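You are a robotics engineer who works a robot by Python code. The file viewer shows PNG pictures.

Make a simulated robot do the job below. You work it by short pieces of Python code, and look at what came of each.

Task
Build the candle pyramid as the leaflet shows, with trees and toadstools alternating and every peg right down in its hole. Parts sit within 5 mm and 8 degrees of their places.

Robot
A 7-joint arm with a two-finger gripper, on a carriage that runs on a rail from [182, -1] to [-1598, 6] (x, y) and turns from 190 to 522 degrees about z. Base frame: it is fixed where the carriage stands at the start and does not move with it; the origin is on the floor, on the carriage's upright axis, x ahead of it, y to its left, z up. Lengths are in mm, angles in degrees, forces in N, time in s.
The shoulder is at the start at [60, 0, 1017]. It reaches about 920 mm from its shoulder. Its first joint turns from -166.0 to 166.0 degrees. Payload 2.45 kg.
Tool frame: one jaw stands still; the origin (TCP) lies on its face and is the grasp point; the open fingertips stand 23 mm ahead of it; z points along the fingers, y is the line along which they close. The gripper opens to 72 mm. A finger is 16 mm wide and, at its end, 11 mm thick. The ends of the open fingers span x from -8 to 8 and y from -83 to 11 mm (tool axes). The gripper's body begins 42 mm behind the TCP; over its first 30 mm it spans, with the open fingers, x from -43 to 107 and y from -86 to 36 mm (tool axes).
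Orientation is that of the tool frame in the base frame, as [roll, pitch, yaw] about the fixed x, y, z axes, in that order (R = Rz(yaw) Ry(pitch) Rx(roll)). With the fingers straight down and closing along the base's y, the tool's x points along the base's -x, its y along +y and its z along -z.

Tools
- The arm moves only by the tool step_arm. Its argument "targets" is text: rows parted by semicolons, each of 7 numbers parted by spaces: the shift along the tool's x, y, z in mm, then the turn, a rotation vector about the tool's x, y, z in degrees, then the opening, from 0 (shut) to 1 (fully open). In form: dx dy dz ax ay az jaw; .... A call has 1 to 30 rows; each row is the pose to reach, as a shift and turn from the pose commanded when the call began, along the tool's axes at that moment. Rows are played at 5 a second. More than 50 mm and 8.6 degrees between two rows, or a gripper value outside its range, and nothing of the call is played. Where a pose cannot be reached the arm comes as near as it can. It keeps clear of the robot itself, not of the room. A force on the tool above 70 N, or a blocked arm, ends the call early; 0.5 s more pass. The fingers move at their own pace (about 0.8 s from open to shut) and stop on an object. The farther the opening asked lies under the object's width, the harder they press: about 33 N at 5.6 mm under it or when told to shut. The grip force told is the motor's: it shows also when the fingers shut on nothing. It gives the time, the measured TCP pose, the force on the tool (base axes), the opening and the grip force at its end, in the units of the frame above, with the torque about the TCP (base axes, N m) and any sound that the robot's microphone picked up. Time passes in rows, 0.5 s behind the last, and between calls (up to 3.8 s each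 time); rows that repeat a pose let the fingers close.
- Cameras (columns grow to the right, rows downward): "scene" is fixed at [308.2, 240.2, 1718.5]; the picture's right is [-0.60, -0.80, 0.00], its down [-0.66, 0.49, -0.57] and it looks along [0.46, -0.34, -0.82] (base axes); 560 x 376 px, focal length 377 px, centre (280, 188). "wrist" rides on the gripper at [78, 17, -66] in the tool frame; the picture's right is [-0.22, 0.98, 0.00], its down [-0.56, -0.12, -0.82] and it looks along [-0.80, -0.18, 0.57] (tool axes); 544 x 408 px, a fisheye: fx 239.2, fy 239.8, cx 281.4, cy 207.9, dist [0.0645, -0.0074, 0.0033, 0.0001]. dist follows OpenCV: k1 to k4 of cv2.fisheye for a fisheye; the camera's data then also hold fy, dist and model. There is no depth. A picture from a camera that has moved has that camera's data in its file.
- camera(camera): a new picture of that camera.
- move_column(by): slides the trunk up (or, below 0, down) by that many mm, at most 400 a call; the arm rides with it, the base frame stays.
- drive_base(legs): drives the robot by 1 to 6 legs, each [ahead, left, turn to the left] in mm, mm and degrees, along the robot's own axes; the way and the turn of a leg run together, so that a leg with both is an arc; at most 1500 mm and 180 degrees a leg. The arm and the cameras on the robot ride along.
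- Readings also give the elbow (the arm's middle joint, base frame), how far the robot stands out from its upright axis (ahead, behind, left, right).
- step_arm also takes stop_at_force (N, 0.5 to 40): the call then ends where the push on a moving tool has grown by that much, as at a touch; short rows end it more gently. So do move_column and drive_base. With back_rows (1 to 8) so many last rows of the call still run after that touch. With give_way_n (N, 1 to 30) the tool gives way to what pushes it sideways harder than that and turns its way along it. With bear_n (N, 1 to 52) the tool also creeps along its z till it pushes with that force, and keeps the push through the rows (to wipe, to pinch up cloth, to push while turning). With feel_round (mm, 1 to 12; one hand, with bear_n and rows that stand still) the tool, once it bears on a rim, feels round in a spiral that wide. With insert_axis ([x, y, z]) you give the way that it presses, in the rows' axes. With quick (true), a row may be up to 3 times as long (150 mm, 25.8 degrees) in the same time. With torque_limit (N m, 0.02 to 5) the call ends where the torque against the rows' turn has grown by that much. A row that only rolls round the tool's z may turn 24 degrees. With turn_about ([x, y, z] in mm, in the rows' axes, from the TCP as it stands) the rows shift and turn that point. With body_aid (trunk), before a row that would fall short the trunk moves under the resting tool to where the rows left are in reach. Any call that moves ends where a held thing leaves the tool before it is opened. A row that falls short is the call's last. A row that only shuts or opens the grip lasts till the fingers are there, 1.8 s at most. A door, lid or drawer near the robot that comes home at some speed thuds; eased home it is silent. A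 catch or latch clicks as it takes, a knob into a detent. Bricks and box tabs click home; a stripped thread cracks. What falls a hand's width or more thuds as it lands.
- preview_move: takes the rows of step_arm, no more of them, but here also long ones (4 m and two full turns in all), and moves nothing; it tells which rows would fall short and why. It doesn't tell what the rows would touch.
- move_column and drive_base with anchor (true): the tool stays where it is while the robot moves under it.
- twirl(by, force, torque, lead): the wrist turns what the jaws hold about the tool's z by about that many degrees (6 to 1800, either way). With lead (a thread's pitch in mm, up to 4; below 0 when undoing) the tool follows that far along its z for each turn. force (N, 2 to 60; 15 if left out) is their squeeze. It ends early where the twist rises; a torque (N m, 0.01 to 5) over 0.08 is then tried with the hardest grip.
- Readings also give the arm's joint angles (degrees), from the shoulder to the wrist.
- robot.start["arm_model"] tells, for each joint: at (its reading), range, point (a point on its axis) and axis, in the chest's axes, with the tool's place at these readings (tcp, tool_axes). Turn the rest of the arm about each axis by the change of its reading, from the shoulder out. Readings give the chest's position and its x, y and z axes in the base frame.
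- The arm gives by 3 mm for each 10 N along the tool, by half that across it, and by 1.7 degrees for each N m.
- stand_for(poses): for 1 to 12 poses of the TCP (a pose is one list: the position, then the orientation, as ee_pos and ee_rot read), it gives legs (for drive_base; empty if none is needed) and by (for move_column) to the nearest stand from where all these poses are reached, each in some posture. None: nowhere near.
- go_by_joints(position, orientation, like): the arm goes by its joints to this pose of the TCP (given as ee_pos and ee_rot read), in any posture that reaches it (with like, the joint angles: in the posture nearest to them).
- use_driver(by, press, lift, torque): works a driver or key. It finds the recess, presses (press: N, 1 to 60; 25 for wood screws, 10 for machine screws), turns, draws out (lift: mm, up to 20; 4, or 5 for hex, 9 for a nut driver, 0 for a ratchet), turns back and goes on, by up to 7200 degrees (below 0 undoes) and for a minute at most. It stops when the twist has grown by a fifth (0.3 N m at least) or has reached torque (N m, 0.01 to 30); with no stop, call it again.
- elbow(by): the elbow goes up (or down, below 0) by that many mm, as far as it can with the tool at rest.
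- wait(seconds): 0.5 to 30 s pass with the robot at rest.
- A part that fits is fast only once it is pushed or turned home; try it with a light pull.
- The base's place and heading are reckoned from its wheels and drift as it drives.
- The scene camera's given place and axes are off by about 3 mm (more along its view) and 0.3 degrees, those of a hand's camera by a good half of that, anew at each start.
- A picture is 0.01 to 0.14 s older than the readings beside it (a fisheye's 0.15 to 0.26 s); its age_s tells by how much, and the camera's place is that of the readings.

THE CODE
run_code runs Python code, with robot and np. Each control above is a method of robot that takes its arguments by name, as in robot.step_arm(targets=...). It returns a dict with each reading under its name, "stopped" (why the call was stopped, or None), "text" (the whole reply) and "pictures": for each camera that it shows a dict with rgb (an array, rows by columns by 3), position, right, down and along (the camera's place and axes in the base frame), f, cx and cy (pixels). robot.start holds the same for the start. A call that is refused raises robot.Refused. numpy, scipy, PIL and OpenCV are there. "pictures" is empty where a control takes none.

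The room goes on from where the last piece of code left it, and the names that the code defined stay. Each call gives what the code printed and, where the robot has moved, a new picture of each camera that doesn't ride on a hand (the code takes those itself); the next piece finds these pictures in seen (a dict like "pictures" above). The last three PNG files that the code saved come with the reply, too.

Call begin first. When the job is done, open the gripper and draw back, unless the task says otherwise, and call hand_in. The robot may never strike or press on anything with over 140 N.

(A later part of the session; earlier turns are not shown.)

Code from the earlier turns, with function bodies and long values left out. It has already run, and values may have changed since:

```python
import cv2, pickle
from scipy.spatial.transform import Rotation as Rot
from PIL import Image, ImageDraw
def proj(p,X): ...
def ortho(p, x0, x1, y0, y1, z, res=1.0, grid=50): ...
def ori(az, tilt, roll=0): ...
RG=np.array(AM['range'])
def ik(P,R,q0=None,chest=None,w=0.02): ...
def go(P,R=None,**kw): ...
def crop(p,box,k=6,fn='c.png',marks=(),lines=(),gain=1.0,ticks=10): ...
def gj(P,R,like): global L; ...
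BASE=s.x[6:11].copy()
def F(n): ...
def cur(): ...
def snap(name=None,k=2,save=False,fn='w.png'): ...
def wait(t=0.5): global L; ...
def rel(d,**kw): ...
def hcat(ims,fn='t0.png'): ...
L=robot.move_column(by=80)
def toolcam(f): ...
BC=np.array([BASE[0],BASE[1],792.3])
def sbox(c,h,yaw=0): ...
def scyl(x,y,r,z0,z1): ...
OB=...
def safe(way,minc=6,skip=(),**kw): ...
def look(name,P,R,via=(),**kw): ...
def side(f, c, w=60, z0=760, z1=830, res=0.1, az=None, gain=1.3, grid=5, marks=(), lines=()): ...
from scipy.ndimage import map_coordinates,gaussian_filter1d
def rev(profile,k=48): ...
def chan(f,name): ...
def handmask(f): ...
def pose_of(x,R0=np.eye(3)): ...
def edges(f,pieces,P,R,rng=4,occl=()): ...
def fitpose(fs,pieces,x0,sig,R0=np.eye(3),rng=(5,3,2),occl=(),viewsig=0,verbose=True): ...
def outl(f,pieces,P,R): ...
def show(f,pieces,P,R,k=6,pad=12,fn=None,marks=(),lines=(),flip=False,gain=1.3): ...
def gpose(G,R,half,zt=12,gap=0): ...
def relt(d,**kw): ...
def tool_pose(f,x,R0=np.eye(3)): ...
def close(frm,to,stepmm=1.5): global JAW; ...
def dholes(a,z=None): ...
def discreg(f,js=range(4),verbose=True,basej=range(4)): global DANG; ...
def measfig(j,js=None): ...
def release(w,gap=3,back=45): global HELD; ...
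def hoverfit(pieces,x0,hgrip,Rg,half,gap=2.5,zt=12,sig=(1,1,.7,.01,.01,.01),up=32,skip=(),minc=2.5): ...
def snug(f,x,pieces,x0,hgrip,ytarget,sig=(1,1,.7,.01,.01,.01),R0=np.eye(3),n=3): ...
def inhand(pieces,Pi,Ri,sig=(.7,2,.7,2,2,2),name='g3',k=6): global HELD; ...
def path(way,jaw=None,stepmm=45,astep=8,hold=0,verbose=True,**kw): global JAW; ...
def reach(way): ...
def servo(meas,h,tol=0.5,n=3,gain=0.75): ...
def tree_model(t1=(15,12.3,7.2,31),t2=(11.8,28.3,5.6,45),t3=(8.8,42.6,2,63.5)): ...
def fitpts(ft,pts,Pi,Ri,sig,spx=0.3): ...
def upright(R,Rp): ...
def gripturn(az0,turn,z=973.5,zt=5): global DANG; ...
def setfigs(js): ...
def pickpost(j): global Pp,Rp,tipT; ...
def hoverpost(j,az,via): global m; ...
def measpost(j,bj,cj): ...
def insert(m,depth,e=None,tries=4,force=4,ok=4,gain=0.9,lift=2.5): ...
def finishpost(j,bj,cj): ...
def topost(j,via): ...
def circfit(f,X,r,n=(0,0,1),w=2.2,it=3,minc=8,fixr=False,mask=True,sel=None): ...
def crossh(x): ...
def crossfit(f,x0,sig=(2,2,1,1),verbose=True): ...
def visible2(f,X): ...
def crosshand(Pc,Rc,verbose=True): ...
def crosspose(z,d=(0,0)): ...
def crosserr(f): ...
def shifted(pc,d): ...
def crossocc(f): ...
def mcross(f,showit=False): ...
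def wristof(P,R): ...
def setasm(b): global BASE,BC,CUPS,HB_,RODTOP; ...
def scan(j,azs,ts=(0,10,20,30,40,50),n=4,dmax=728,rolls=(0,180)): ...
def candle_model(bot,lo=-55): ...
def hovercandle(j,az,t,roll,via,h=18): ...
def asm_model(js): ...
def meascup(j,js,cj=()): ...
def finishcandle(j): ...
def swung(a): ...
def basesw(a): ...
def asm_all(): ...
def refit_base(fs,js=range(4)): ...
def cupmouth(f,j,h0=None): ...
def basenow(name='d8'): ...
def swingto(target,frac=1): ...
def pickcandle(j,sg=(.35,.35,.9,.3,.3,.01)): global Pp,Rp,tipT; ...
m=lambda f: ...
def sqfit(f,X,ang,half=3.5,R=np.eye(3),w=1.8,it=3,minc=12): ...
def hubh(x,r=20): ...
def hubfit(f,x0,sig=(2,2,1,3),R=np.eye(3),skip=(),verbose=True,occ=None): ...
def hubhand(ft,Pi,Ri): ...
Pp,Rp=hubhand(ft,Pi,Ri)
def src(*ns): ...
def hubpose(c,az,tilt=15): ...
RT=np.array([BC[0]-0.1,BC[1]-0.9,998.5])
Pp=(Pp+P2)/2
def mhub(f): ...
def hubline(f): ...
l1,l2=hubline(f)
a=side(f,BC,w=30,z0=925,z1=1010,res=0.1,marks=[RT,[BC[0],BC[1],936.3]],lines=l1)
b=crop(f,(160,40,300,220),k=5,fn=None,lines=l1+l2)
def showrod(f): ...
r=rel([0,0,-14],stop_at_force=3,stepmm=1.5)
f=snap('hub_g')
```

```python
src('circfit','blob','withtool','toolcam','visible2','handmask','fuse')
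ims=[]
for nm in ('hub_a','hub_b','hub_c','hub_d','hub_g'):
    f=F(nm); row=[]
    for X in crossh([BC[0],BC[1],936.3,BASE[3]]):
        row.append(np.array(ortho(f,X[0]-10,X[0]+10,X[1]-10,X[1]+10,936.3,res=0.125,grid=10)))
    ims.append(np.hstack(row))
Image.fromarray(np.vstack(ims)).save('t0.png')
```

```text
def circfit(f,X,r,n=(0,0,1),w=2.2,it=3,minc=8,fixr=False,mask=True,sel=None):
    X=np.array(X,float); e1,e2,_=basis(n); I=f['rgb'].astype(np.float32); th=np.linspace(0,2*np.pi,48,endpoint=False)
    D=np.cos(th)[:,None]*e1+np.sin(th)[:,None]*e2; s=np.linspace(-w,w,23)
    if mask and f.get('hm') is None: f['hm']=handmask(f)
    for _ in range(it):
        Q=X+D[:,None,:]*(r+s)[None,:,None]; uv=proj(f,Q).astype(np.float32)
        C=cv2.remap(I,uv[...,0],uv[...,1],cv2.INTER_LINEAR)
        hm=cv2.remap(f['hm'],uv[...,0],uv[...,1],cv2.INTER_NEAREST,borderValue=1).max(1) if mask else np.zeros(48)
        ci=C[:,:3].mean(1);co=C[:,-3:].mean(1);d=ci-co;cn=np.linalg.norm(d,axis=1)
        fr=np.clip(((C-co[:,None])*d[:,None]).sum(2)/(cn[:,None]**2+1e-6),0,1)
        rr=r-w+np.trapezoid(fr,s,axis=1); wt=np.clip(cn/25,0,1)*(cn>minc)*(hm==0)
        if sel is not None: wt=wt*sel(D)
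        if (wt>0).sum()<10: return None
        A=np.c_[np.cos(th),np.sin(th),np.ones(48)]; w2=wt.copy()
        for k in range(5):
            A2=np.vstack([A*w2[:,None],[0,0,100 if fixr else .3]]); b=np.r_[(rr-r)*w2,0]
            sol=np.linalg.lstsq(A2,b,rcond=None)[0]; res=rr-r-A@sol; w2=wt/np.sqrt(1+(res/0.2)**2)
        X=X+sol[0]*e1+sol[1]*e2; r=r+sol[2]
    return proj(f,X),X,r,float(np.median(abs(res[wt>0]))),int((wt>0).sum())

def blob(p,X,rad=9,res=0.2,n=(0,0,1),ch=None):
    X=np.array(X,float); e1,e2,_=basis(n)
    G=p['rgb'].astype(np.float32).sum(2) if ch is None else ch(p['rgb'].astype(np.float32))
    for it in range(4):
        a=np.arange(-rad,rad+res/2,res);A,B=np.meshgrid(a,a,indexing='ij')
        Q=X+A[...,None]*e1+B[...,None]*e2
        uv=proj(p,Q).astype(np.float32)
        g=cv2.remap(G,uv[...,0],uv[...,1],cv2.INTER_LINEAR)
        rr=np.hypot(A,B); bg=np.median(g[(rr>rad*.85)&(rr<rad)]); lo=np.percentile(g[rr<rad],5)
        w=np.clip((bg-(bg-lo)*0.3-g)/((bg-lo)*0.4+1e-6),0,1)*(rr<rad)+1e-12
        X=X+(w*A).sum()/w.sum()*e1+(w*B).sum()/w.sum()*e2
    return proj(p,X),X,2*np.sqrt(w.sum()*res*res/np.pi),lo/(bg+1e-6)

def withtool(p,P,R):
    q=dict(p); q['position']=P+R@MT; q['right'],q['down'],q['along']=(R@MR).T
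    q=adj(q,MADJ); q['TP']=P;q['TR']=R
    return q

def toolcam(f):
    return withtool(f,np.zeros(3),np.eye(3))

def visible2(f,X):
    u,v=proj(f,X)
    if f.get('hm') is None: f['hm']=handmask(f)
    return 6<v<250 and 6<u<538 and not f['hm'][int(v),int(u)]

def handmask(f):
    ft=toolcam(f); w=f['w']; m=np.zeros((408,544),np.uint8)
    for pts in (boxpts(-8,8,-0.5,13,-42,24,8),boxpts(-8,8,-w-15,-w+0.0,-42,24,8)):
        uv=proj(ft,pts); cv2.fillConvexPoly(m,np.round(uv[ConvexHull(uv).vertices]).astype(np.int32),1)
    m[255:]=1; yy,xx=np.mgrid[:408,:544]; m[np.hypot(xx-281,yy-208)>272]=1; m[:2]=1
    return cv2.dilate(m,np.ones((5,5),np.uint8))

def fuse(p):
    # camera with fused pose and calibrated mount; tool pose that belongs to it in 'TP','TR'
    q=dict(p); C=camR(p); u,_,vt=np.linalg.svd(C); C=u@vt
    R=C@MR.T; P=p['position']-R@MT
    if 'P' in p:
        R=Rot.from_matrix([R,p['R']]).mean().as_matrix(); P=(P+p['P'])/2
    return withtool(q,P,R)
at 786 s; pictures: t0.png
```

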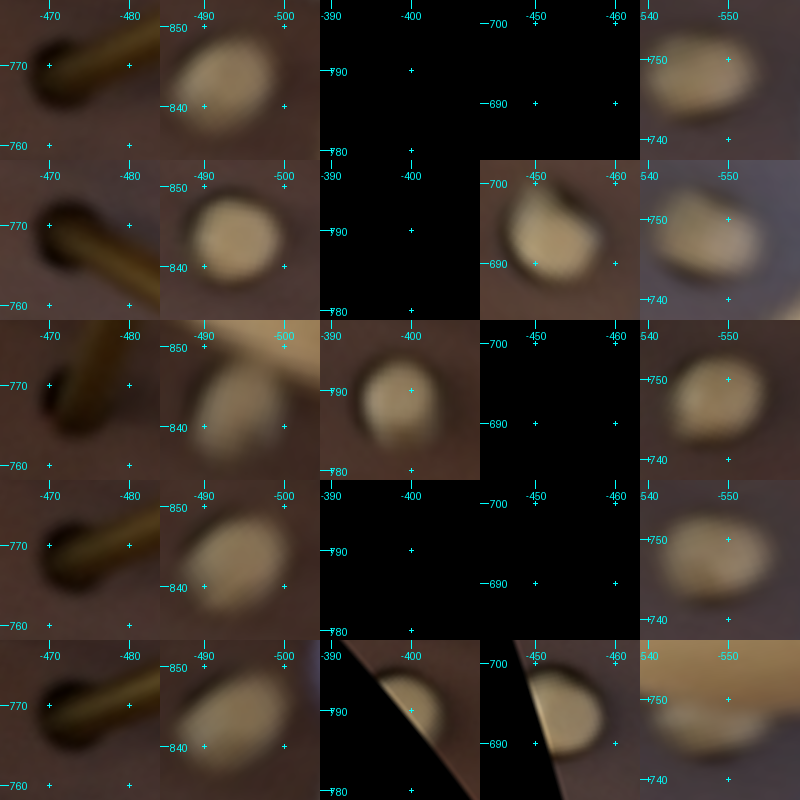

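```python
def rodlat(f,zs=(950,955,960,964)):
    # lateral place of the rod (right +) in the vertical plane through BC, as a line in z
    d=np.r_[BC[:2]-f['position'][:2],0]; d/=np.linalg.norm(d); e=np.array([d[1],-d[0],0]); s=np.arange(-8,8,0.1); out=[]
    I=f['rgb'].astype(np.float32); G=(I[...,2]+2)/(I[...,0]+I[...,1]+4)
    for z in zs:
        Q=np.array([BC[0],BC[1],z])+s[None,:,None]*e+np.linspace(-2,2,5)[:,None,None]*np.array([0,0,1.])
        uv=proj(f,Q).astype(np.float32); g=cv2.remap(G,uv[...,0],uv[...,1],cv2.INTER_LINEAR).mean(0)
        k=np.argmin(gaussian_filter1d(g,10)); lo=g[k-10:k+10].mean()
        def edge(sg):
            bg=g[np.clip(k+sg*np.arange(42,52),0,len(s)-1)].mean(); i=k
            while 0<i<len(s)-1 and g[i]<(lo+bg)/2: i+=sg
            return s[i]
        a,b=edge(-1),edge(1); out.append(((a+b)/2,b-a))
    return np.array(out),d,e
def mhub2(f,verbose=True):
    c=f['TP']+f['TR']@Pp; Rw=f['TR']@Rp; cb=c-Rw[:,2]*25
    o,d,e=rodlat(f); lat=np.median(o[:,0])
    X0=np.array([BC[0]+.8,BC[1]+.6,935.]); h=circfit(f,X0,4.3,w=1.6,sel=lambda D:(D@d<0.45)*1.0)
    hl=(h[1]-BC)@e; hd=(h[1]-BC)@d
    rl=lat+(lat-hl)*(40/165.)
    if verbose: print('   rod',o[:,0].round(2),o[:,1].round(1),'hole',round(hl,2),round(hd,2),round(h[2],2))
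    rd=hd+np.array([-0.1,-0.9,0])@d
    tgt=BC+rl*e+rd*d; E=cb-tgt
    return np.r_[E[:2],c[2]-27.5-998.5+2.8]
for nm in ('hub_a','hub_b','hub_c','hub_d','hub_e','hub_f','hub_g'):
    print(nm,mhub2(F(nm)),mhub(F(nm)))
```

```text
rod [-0.85 -0.8  -0.8  -0.9 ] [5.5 5.6 5.6 5.8] hole -1.4 -0.82 4.57
hub_a [-2.68 -0.86 47.36] [-2.17  0.38 44.56]
   rod [-0.3  -0.35 -0.3  -0.25] [5.6 5.7 5.8 5.9] hole 0.14 -0.73 4.52
hub_b [-3.55  0.5  46.83] [-2.96  1.14 44.03]
   rod [0.7  0.7  0.75 0.75] [4.6 4.4 4.3 4.3] hole -0.28 0.61 4.69
hub_c [ 1.12  0.77 44.97] [ 1.43  0.44 42.17]
   rod [ 0.05  0.05 -0.    0.1 ] [5.3 5.5 5.4 5.4] hole -0.52 0.24 4.58
hub_d [ 0.15 -1.12 39.26] [ 0.48 -1.21 36.46]
   rod [-0.4  -0.35  0.8   0.8 ] [5.8 5.7 3.4 3.2] hole -0.96 0.04 4.59
hub_e [-1.57 -0.41 -0.15] [-1.6  -0.45 -2.95]
   rod [-0.65 -0.55  0.4   0.65] [5.7 5.5 3.6 3.1] hole -1.11 -0.69 4.59
hub_f [1.4  0.55 3.66] [1.4  1.3  0.86]
   rod [-0.25 -0.25  0.8   1.  ] [5.5 5.5 3.4 3. ] hole -0.86 0.33 4.61
hub_g [1.86 1.61 0.05] [ 1.88  1.32 -2.75]
at 786 s; pictures: none, as the robot has not moved
```

```python
rodlat.__defaults__=((944,947,950,953),)
print(mhub2(F('hub_g')))
e=mhub2(snap('last'))
rel([-e[0]*0.8,-e[1]*0.8,2.5],verbose=False)
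e=servo(mhub2,2.0,tol=0.6,n=3,gain=0.7)
r=rel([0,0,-(e[2]+9)],stop_at_force=4,stepmm=1.5); wait(); f=snap('hub_h'); print(mhub2(f),L['wrist_force'],L['moment'],r['stopped'])
showrod(f).save('t0.png')
```

```text
rod [-0.25 -0.3  -0.25 -0.3 ] [5.5 5.6 5.5 5.6] hole -0.86 0.33 4.61
[1.22 1.37 0.05]
   rod [-0.3 -0.3 -0.3 -0.3] [5.6 5.6 5.6 5.6] hole -0.86 0.3 4.56
   rod [-0.8  -0.85 -0.85 -0.75] [5.6 5.7 5.7 5.5] hole -1.32 -1.17 4.62
  e [ 0.2  -0.12  1.83] F [-0.1, 0.3, 0.1]
pos [786.1, -450.3, 1016.8] rot [180.0, 15.0, 137.4] F [0.9, -0.3, 0.2] M [-0.01, -0.04, 0.01] w 56.8 gf 32.2 stop None
   rod [-0.8  -0.85 -0.85 -0.8 ] [5.6 5.7 5.7 5.6] hole -1.13 -0.0 4.64
[ 0.28 -0.02 -8.57] [-0.2, 0.1, -0.3] [-0.03, -0.01, 0.02] None
at 790 s; pictures: scene, t0.png
```

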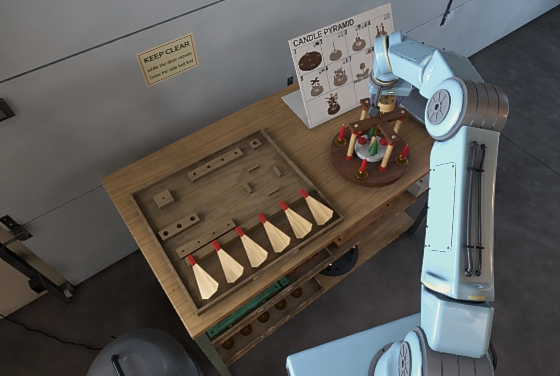

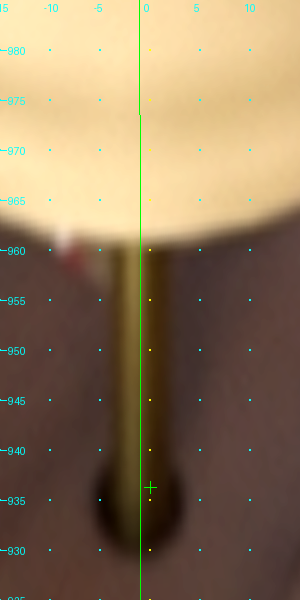

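```python
r=rel([0,0,-20],stop_at_force=5,stepmm=1.5); wait(); f=snap('hub_i',save=True,fn='t0.png'); print(mhub(f),L['wrist_force'],L['moment'],r['stopped'])
print(f['TP']+f['TR']@Pp)
```

```text
pos [786.0, -450.5, 1002.5] rot [-179.9, 15.0, 137.4] F [-0.6, -0.7, 0.8] M [-0.03, 0.0, 0.0] w 56.8 gf 32.8 stop stopped in row 13: the force on the tool changed by as much as was asked; the commanded pose now lies on the row's line, as far along as the tool got
[  1.4   -0.21 -25.57] [0.4, 1.1, -0.1] [0.02, -0.02, 0.03] stopped in row 13: the force on the tool changed by as much as was asked; the commanded pose now lies on the row's line, as far along as the tool got
[ 769.43 -474.88 1000.43]
at 794 s; pictures: scene, t0.png
```

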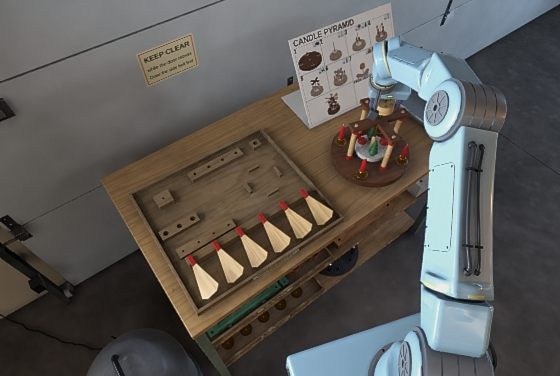

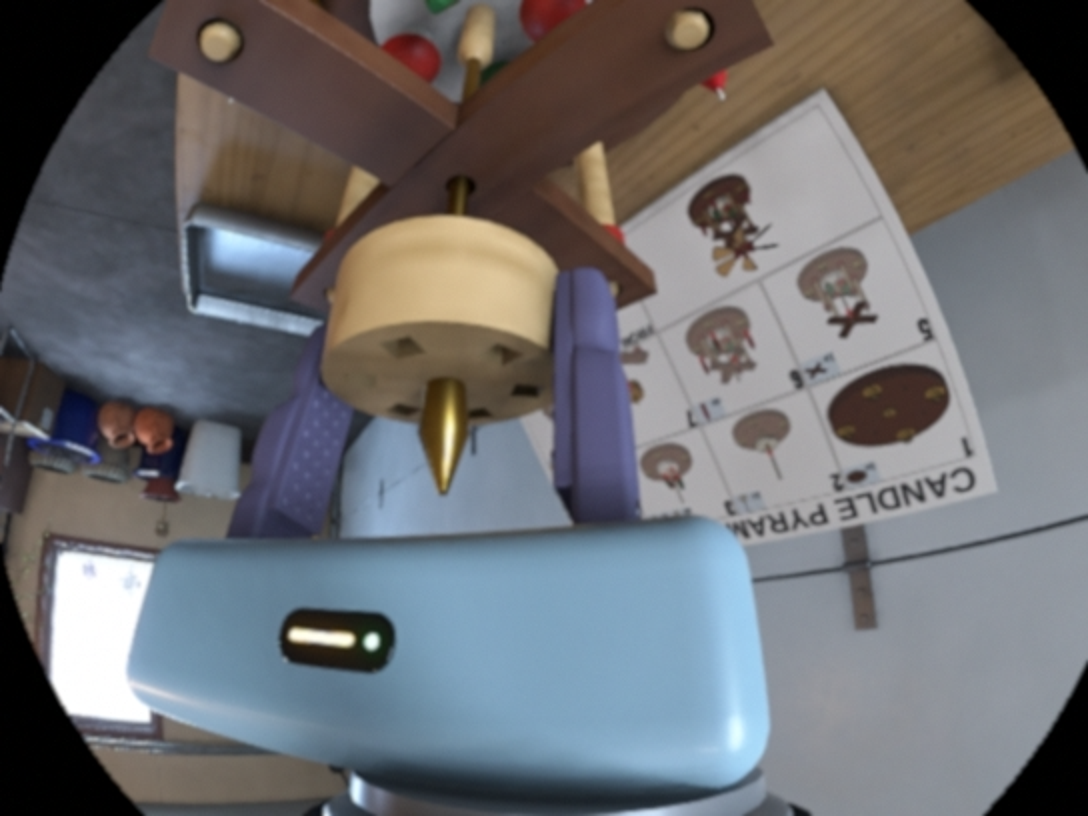

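```python
r=rel([0,0,-5],stop_at_force=10,stepmm=1.0); wait(); f=snap('hub_j'); print(f['TP']+f['TR']@Pp,L['wrist_force'],L['moment'],r['stopped'])
hubhand(toolcam(f),Pp,Rp)
im=ortho(f,690,850,-555,-395,838,res=0.25,grid=20); im.save('t0.png')
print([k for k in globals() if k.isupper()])
```

```text
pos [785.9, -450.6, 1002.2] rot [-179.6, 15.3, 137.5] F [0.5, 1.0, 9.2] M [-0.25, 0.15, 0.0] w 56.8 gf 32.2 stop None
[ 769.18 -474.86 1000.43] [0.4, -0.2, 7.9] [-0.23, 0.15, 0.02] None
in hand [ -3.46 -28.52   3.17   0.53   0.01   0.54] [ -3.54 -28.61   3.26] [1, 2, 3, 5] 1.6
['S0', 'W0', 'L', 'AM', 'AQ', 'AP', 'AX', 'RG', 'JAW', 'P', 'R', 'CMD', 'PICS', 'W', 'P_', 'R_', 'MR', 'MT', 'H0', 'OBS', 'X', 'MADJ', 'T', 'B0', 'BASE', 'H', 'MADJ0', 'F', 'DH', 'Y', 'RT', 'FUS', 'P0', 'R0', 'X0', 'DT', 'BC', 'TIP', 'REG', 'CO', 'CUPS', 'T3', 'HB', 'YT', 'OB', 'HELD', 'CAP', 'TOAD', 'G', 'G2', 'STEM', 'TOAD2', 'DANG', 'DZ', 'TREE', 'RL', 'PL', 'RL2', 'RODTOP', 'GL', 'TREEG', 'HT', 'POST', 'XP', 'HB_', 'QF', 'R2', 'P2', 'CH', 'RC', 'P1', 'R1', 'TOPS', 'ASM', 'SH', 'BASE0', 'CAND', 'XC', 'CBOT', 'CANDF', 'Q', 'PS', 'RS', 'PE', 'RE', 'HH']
at 795 s; pictures: scene, t0.png
```

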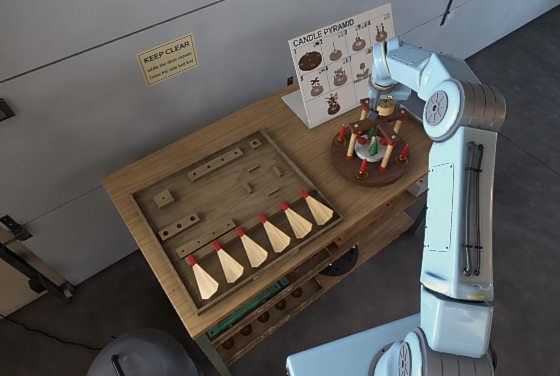

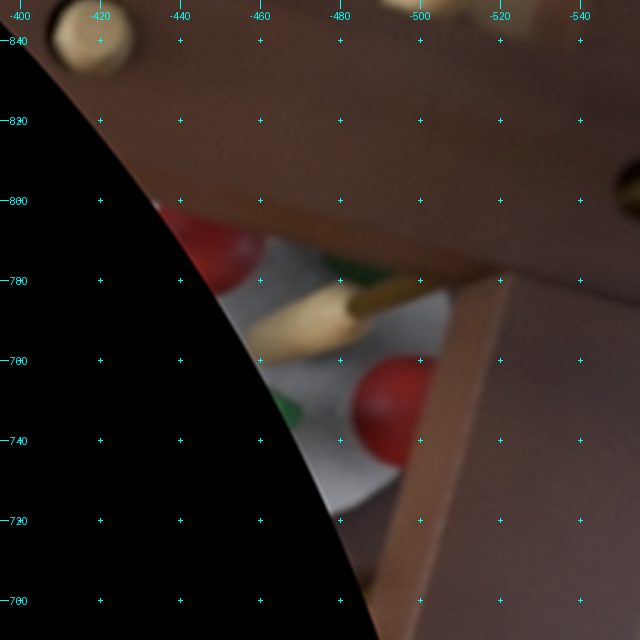

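```python
rel([0,0,1.5],verbose=False); wait(); print(L['wrist_force'])
P,R=cur(); c=P+R@Pp
way=[]
for a in np.linspace(0,26.3,7)[1:]:
    Rz=Rot.from_euler('z',a,degrees=True).as_matrix(); way.append((c+Rz@(P-c),Rz@R))
print(reach(way)); r=path(way,astep=3,stop_at_force=5); wait(); f=snap('hub_k',save=True,fn='t1.png'); print(L['wrist_force'],L['moment'])
c=f['TP']+f['TR']@Pp; Rw=f['TR']@Rp; print(c,Rw[:,2],np.degrees(np.arctan2(Rw[1,0],Rw[0,0])))
ortho(f,690,850,-555,-395,838,res=0.25,grid=20).save('t0.png')
```

```text
[0.0, 0.0, 7.5]
every row is in reach
pos [773.4, -445.9, 1003.4] rot [179.8, 15.4, 163.6] F [0.9, 0.0, 5.0] M [-0.13, 0.02, -0.01] w 56.8 gf 32.4 stop None
[-0.7, 0.4, 5.8] [-0.17, 0.01, -0.01]
[ 769.59 -474.99 1000.94] [-0.01  0.    1.  ] -15.73884811634455
at 800 s; pictures: scene, t1.png, t0.png
```

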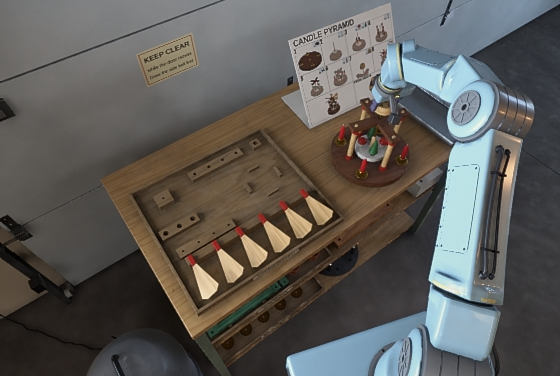

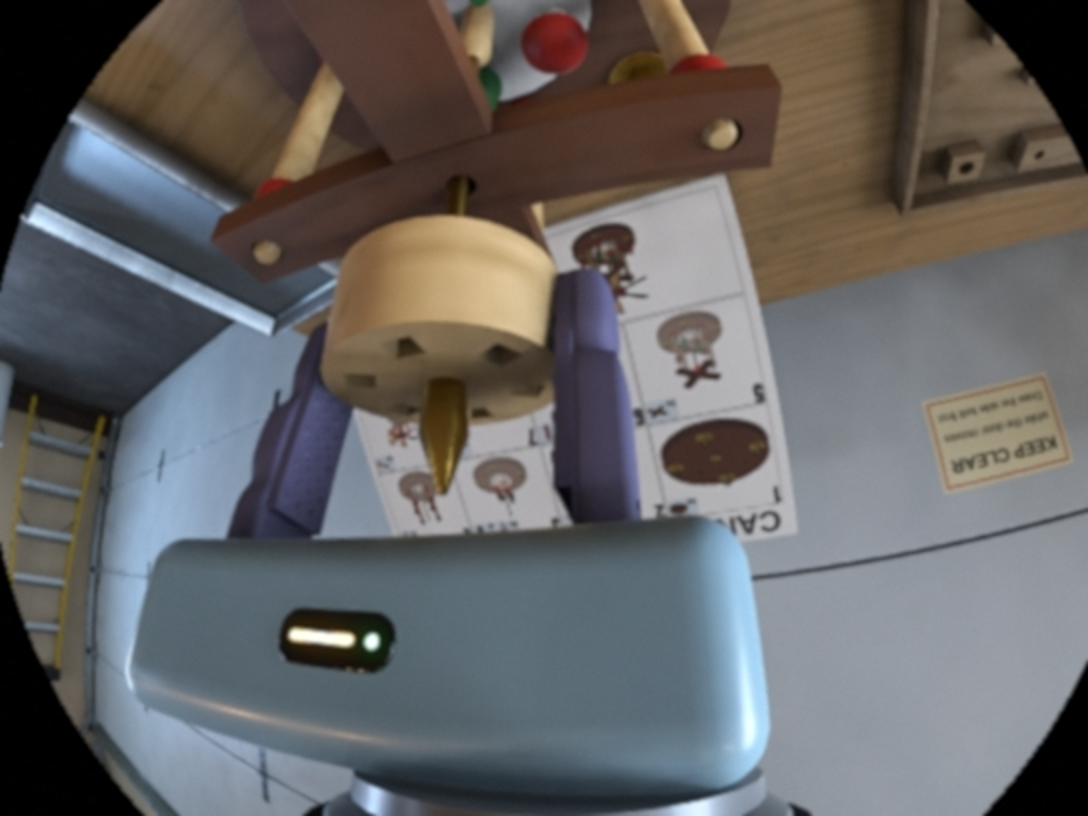

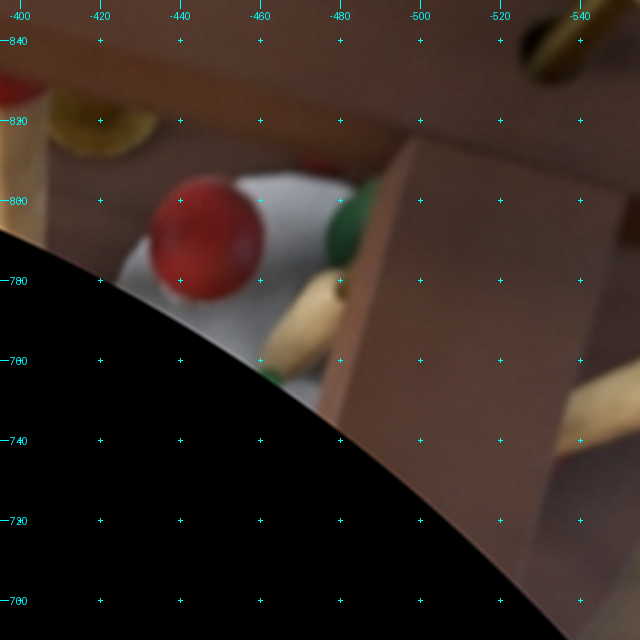

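```python
def about(P,R,c,rv):
    Q=Rot.from_rotvec(np.radians(rv)).as_matrix(); return c+Q@(P-c),Q@R
rel([0,0,3],verbose=False); wait(); print(L['wrist_force'],L['moment'])
P,R=cur(); c=P+R@Pp-[0,0,15]
r=path([about(P,R,c,[0,0,-a]) for a in np.linspace(0,25,6)[1:]],astep=5,stop_at_force=4); wait(); print(L['wrist_force'],L['moment'])
P,R=cur(); c=P+R@Pp-[0,0,15]; ax=R[:,1].copy(); PU,RU,CU=P,R,c
for a in (2,3,4,5):
    go(*about(P,R,c,ax*a),verbose=False,astep=0.7,torque_limit=0.15); wait(0.8); M=np.array(L['moment']); print(a,L['wrist_force'],M@ax,M)
    if abs(M@ax)>0.06: break
```

```text
[-1.1, -0.5, 2.7] [-0.08, 0.01, 0.02]
pos [786.0, -449.7, 1002.2] rot [179.8, 15.6, 139.0] F [0.4, 0.6, 2.3] M [-0.03, 0.04, -0.02] w 56.8 gf 31.8 stop None
[0.7, 0.0, 1.6] [-0.06, 0.03, 0.02]
2 [-0.7, 0.8, 1.9] -0.023248698471482847 [-0.07  0.03 -0.01]
3 [-0.5, 0.8, 4.2] -0.058571120538567355 [-0.17  0.07 -0.01]
4 [-0.1, -0.3, -0.6] -0.05336046664190075 [-0.07 -0.01  0.02]
5 [0.7, -0.1, 1.1] -0.1062662920654599 [-0.07 -0.08  0.01]
at 810 s; pictures: scene
```

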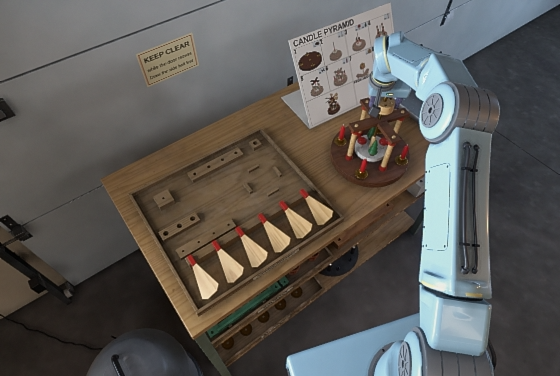

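```python
f0=snap('hub_l'); P,R=cur(); c=CU
r=path([about(P,R,c,[0,0,a]) for a in np.linspace(0,25,9)[1:]],astep=2,stop_at_force=4); wait(); f=snap('hub_m'); print(L['wrist_force'],L['moment'])
hcat([ortho(g,690,850,-555,-395,838,res=0.3,grid=20) for g in (f0,f)],'t0.png')
```

```text
pos [774.8, -446.7, 1003.0] rot [179.8, 11.3, 164.0] F [-0.2, -0.1, 0.5] M [0.02, -0.05, -0.02] w 56.8 gf 32.3 stop None
[-1.1, 0.8, -0.3] [0.0, -0.04, -0.03]
at 814 s; pictures: scene, t0.png
```

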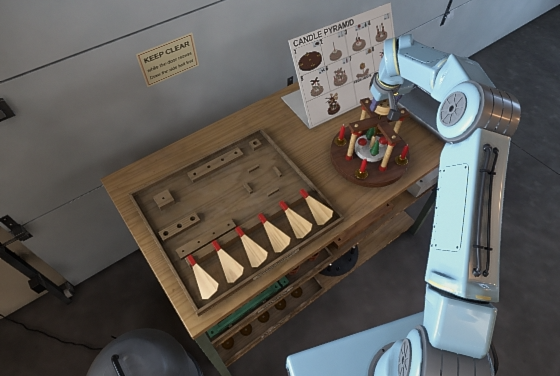

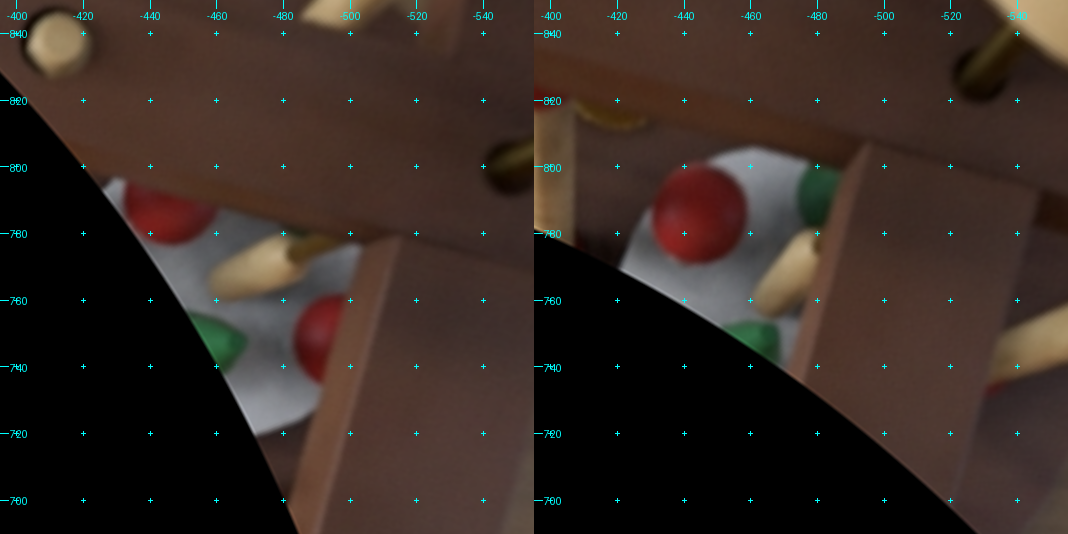

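```python
def toadang(f,a0=65,z=838):
    xs=np.arange(-22,22,0.25); A,B=np.meshgrid(xs,xs,indexing='ij'); c0=np.array([768.8+33*np.cos(np.radians(a0)),-473.6+33*np.sin(np.radians(a0))])
    uv=proj(f,np.stack([A+c0[0],B+c0[1],np.full_like(A,z)],-1)).astype(np.float32); I=cv2.remap(f['rgb'],uv[...,0],uv[...,1],cv2.INTER_LINEAR).astype(float)
    m=(I[...,0]>2.1*I[...,1])&(I[...,0]>50); p=c0+[A[m].mean(),B[m].mean()]
    return np.degrees(np.arctan2(p[1]+473.6,p[0]-768.8)).round(1),p.round(1),(2*np.sqrt(m.sum()*.0625/np.pi)).round(1)
print(toadang(F('hub_k')),toadang(F('hub_m')))
P,R=cur(); ax=R[:,1].copy()
for a in (1,2,3):
    go(*about(P,R,CU,ax*a),verbose=False,astep=0.7,torque_limit=0.15); wait(0.8); M=np.array(L['moment']); print(a,L['wrist_force'],M@ax,M)
    if abs(M@ax)>0.10: break
P,R=cur()
r=path([about(P,R,CU,[0,0,a]) for a in np.linspace(0,12,5)[1:]],astep=2,stop_at_force=4); wait(); f=snap('hub_n'); print(L['wrist_force'],L['moment'],toadang(f))
ortho(f,690,850,-555,-395,838,res=0.3,grid=20).save('t0.png')
```

```text
(np.float64(52.6), array([ 789.9, -446.1]), np.float64(28.0)) (np.float64(60.3), array([ 785.6, -444.1]), np.float64(27.7))
1 [0.3, 0.1, 0.1] -0.16620286130922202 [-0.08 -0.15  0.04]
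pos [769.5, -445.5, 1004.0] rot [179.8, 10.5, 176.1] F [0.3, -0.6, 0.4] M [-0.02, -0.21, -0.03] w 56.8 gf 32.1 stop None
[0.4, -0.5, 0.7] [-0.03, -0.18, 0.04] (np.float64(70.2), array([ 780.6, -440.8]), np.float64(27.8))
at 818 s; pictures: scene, t0.png
```

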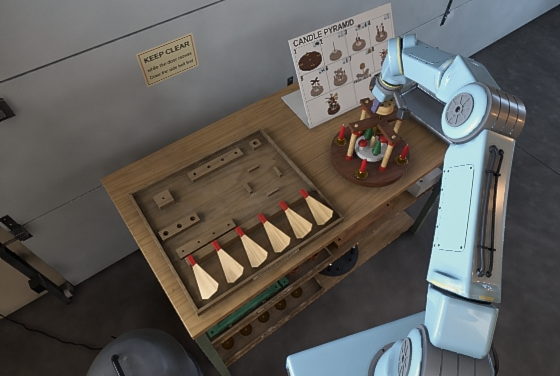

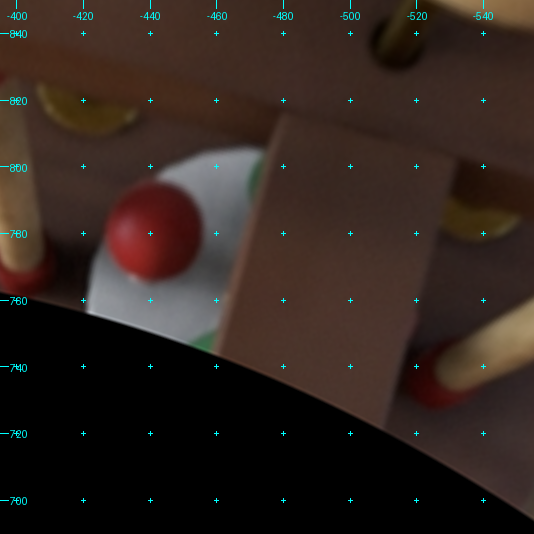

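```python
P,R=cur()
r=path([about(P,R,CU,[0,0,a]) for a in np.linspace(0,6,3)[1:]],astep=2,stop_at_force=4); wait(); f=snap('hub_o'); print(L['wrist_force'],L['moment'],toadang(f,75))
P,R=cur(); Ru=upright(R,Rp); rv=np.degrees(Rot.from_matrix(Ru@R.T).as_rotvec()); print(rv)
go(*about(P,R,CU,rv),astep=1,stop_at_force=5); wait(); f=snap('hub_p'); print(L['wrist_force'],L['moment'],toadang(f,75))
P3,R3=hubhand(toolcam(f),Pp,Rp)
c=f['TP']+f['TR']@P3; Rw=f['TR']@R3; print(c,Rw[:,2],np.degrees(np.arctan2(Rw[1,0],Rw[0,0])))
```

```text
pos [767.5, -445.6, 1005.1] rot [179.6, 10.5, -177.7] F [0.2, 0.0, 0.2] M [-0.01, -0.13, 0.05] w 56.8 gf 32.6 stop None
[0.1, -0.2, -1.0] [0.01, -0.13, 0.0] (np.float64(74.6), array([ 778., -440.]), np.float64(27.4))
[-0.   -4.53  0.  ]
pos [763.1, -446.3, 1002.6] rot [-179.9, 14.8, -177.8] F [0.0, 0.8, 0.4] M [-0.02, 0.02, -0.04] w 56.8 gf 32.1 stop None
[-0.7, -0.3, -0.6] [0.02, -0.03, -0.02] (np.float64(76.3), array([ 777. , -439.9]), np.float64(28.1))
in hand [ -3.81 -28.55   3.55  -0.23  -1.58  -0.42] [ -3.54 -28.61   3.26] [1, 2, 3, 5] 1.0
[ 770.22 -474.35 1000.89] [-0.02  0.    1.  ] 3.3192376822330587
at 822 s; pictures: scene
```

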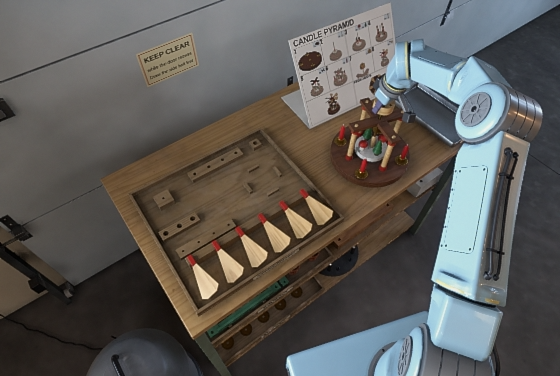

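```python
P,R=cur(); c=np.array([769.3,-474.6,987])
r=path([about(P,R,c,[0,0,-a]) for a in np.linspace(0,18.7,5)[1:]],astep=3,stop_at_force=4)
r=rel([0,0,-4],stop_at_force=5,stepmm=1.0); wait(); f=snap('hub_q'); c=f['TP']+f['TR']@P3; Rw=f['TR']@R3; print(c,Rw[:,2],np.degrees(np.arctan2(Rw[1,0],Rw[0,0])),L['wrist_force'],toadang(f,75))
rel([0,0,0.8],verbose=False)
release(70,gap=4,back=50); wait(); f=snap('hub_r',save=True,fn='t0.png'); print(L['wrist_force'])
HUB=hubfit(f,[769.3,-474.6,1000.5,-15.4])
```

```text
pos [775.6, -445.9, 1003.4] rot [179.8, 14.7, 163.4] F [-0.2, -0.1, 0.0] M [0.03, 0.01, -0.02] w 56.8 gf 32.3 stop None
pos [773.8, -446.3, 1004.2] rot [-179.8, 14.8, 163.4] F [0.1, -0.2, 1.1] M [0.01, 0.03, 0.01] w 56.8 gf 32.5 stop stopped in row 4: the force on the tool changed by as much as was asked; the commanded pose now lies on the row's line, as far along as the tool got
[ 770.83 -474.61 1001.79] [-0.02  0.01  1.  ] -15.538660179337644 [-0.4, 0.1, 0.1] (np.float64(71.8), array([ 779.3, -441.6]), np.float64(25.3))
jaw 62.0 0.4 F [-0.3, -0.1, 0.3] None
pos [764.8, -438.2, 1052.7] rot [-179.9, 14.9, 163.4] F [-0.2, 0.5, 0.5] M [0.02, 0.02, -0.02] w 69.6 gf 0.0 stop None
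[-0.6, -0.5, -0.4]
hub [ 769.32 -474.13 1000.45  -15.85] [1, 2, 3, 4, 5] 0.5
at 831 s; pictures: scene, t0.png
```

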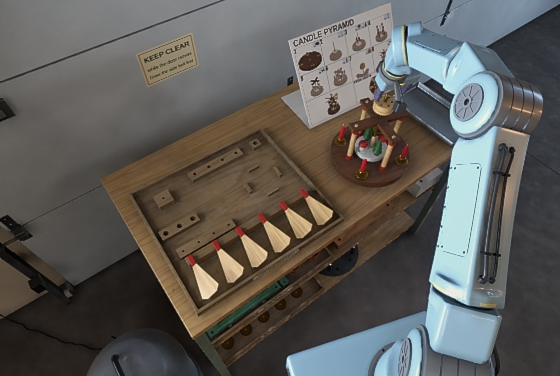

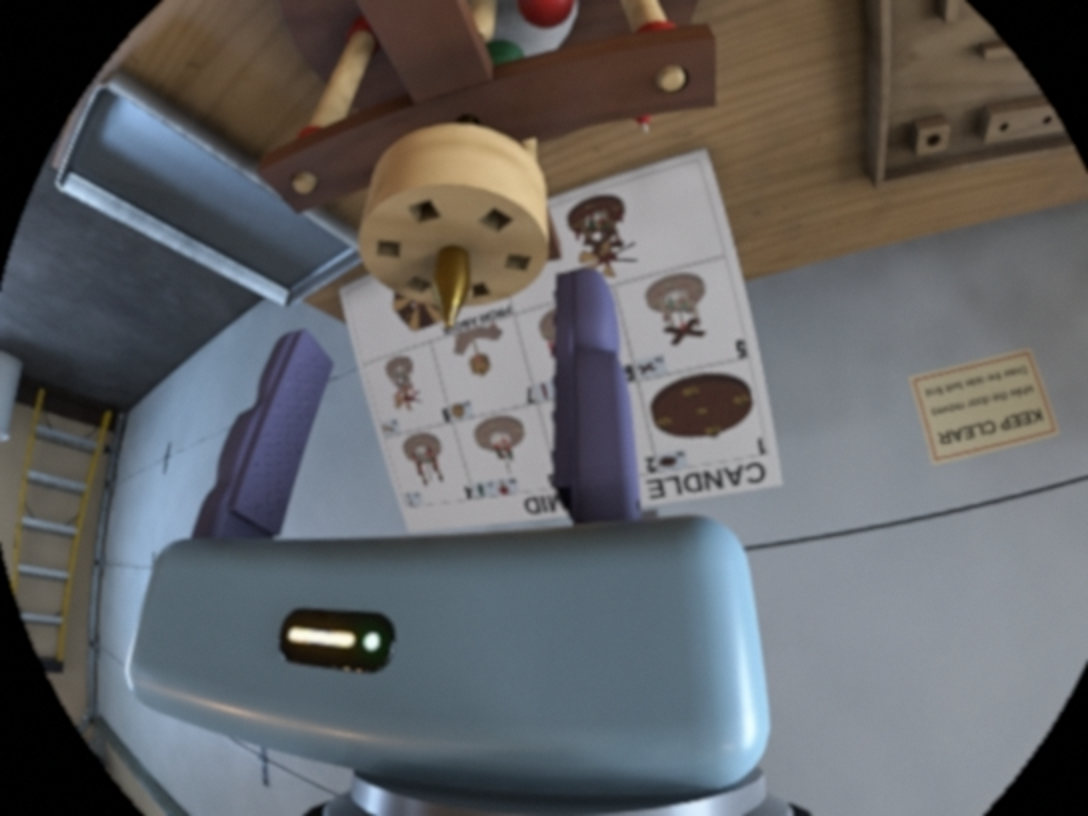

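```python
OB['hub']=scyl(769.3,-474.2,29.3,973,1000.5); OB['finial']=scyl(769.3,-474.2,5,1000,1027)
print(RG)
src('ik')
for t in (0,-10,10):
  print('tilt',t)
  for nm,P_,az in (('b5',[757,-192,822],-1.5),('b0',[767,188,822],-1.5),('h165',[735,-465,1026],-15.4),('h105',[760,-440,1026],-75.4),('h225',[744,-499,1026],44.6)):
    out=[]
    for q0 in ([-35,40,-55,115,-100,-35,-40],[20,40,10,90,-20,50,150],[20,40,10,90,-20,50,-150]):
        q,e=ik(np.array(P_,float),ori(az,t,0),q0); out.append('%s %.1f'%(np.round(q).astype(int),e))
    print(nm,*out)
```

```text
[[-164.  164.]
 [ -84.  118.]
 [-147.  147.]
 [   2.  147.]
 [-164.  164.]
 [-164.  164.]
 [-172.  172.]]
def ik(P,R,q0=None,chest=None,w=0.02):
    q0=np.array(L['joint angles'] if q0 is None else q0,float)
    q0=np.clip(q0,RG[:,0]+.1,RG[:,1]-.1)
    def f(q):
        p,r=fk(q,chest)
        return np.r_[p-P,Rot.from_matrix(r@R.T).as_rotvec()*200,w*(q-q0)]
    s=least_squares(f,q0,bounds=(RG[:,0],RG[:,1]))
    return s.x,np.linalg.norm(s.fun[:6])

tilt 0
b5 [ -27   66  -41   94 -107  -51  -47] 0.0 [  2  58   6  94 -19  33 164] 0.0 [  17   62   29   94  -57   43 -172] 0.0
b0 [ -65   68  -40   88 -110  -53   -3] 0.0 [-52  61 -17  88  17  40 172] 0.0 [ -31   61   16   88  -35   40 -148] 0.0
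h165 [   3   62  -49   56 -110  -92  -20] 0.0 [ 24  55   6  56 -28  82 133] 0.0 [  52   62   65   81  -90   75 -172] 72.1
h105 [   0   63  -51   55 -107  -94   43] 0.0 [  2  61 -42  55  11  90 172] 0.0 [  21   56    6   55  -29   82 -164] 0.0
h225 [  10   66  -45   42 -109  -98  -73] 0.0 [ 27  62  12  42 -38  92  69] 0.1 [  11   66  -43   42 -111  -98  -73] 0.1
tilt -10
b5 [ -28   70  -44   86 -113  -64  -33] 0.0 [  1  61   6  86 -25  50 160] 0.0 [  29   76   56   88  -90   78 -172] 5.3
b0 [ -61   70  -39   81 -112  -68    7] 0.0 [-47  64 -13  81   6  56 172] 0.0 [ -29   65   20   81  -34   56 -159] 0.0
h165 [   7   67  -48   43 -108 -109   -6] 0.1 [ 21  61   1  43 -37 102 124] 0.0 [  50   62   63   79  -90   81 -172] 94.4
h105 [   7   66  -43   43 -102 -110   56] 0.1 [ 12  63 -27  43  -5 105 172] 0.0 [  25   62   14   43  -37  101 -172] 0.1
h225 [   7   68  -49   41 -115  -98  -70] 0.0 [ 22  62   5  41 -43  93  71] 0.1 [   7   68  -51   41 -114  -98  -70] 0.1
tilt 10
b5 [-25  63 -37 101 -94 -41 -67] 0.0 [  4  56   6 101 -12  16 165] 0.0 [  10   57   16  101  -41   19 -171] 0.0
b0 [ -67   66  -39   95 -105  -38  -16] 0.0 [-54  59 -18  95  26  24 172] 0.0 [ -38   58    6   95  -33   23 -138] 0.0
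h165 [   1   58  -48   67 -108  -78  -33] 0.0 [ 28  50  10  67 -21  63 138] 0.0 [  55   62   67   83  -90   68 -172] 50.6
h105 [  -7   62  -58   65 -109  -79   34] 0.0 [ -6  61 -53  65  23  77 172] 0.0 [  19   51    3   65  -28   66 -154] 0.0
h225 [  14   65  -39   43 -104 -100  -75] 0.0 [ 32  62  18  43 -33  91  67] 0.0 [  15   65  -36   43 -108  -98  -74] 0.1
at 831 s; pictures: none, as the robot has not moved
```

```python
P,R=cur()
safe([(P+[0,0,30],R),([660,-300,1060],ori(-15,10,180))])
gj([660,-260,1050],ori(-5,0,0),[-25,45,-55,110,-105,-50,-35])
Rb=ori(-1.5,0,0)
safe([([750,-186,900],Rb)],jaw=30/72); wait(); f=snap('b5_a',save=True,fn='t0.png'); print(L['joint angles'],L['elbow'])
```

```text
pos [656.1, -300.2, 1062.3] rot [-179.8, 10.1, 165.3] F [-0.2, -0.4, 0.7] M [-0.02, -0.01, -0.02] w 69.6 gf 0.0 stop None
pos [660.1, -258.4, 1049.3] rot [-179.9, -0.2, -4.9] F [0.0, 0.0, 0.3] M [0.0, -0.05, -0.01] w 69.6 gf 0.0 stop None
[-27.8, 39.7, -55.1, 104.8, -122.8, -66.4, -40.6] [510.9, -11.8, 1387.0]
pos [749.6, -188.2, 900.9] rot [179.9, 0.5, -1.7] F [-0.7, 0.8, -0.5] M [0.02, -0.03, -0.01] w 29.6 gf 0.1 stop None
[-29.0, 57.0, -42.9, 97.1, -114.9, -55.4, -40.6] [587.4, 11.2, 1280.3]
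at 838 s; pictures: scene, t0.png
```

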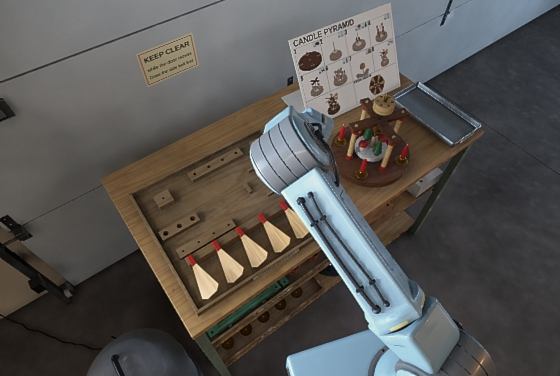

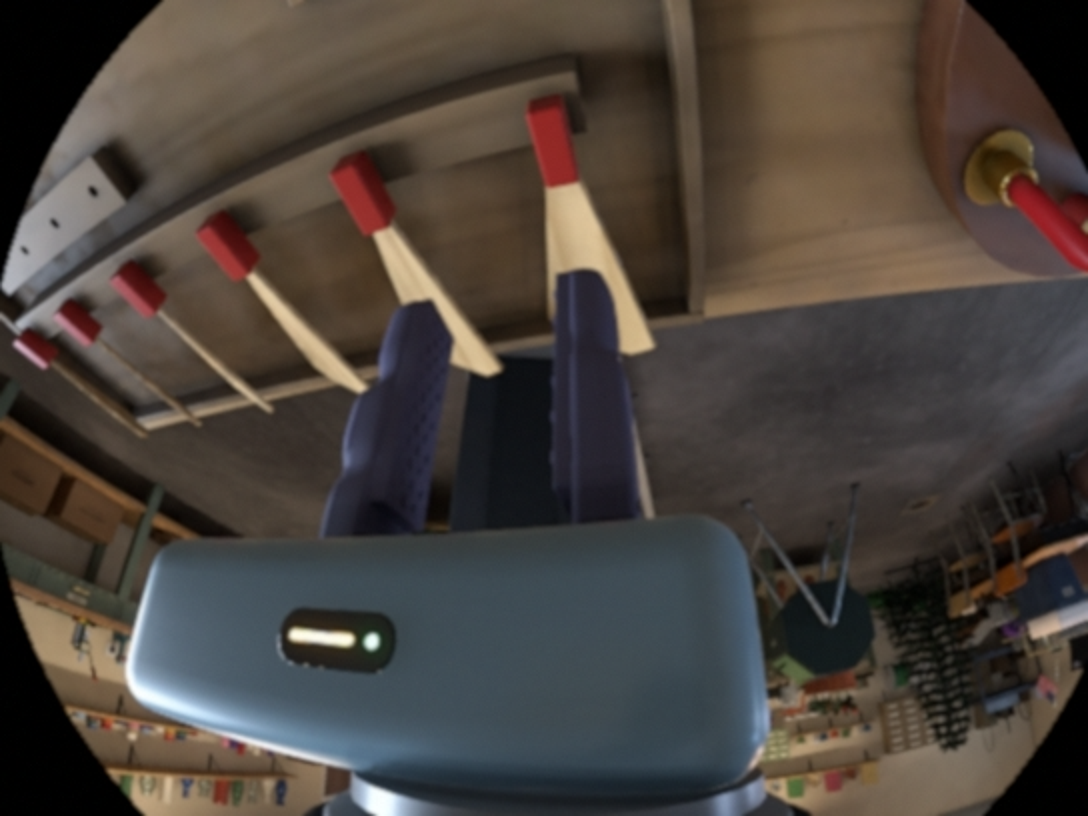

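```python
look('b5_b',[775,-150,862],Rb); look('b5_c',[775,-235,862],Rb); look('b5_d',[815,-186,840],Rb)
ims=[]
for nm in ('b5_a','b5_b','b5_c','b5_d'):
    f=F(nm); u=proj(f,np.array([757,-188,803.]))
    ims.append(crop(f,(u[0]-35,u[1]-40,u[0]+35,u[1]+40),k=7,fn=None,gain=1.5))
hcat(ims[:2],'t0.png'); hcat(ims[2:],'t1.png'); Image.fromarray(F('b5_d')['rgb']).resize((1088,816),Image.BICUBIC).save('t2.png')
```

```text
b5_b [-31.4, 61.7, -40.2, 93.7, -113.2, -53.0, -37.6] [599.1, 30.3, 1253.6]
b5_c [-22.2, 64.3, -41.6, 86.8, -112.8, -57.9, -41.2] [613.5, -29.1, 1239.6]
b5_d [-25.8, 68.6, -40.5, 80.0, -112.7, -59.2, -31.8] [618.9, -4.9, 1208.8]
at 842 s; pictures: scene, t0.png, t1.png, t2.png
```

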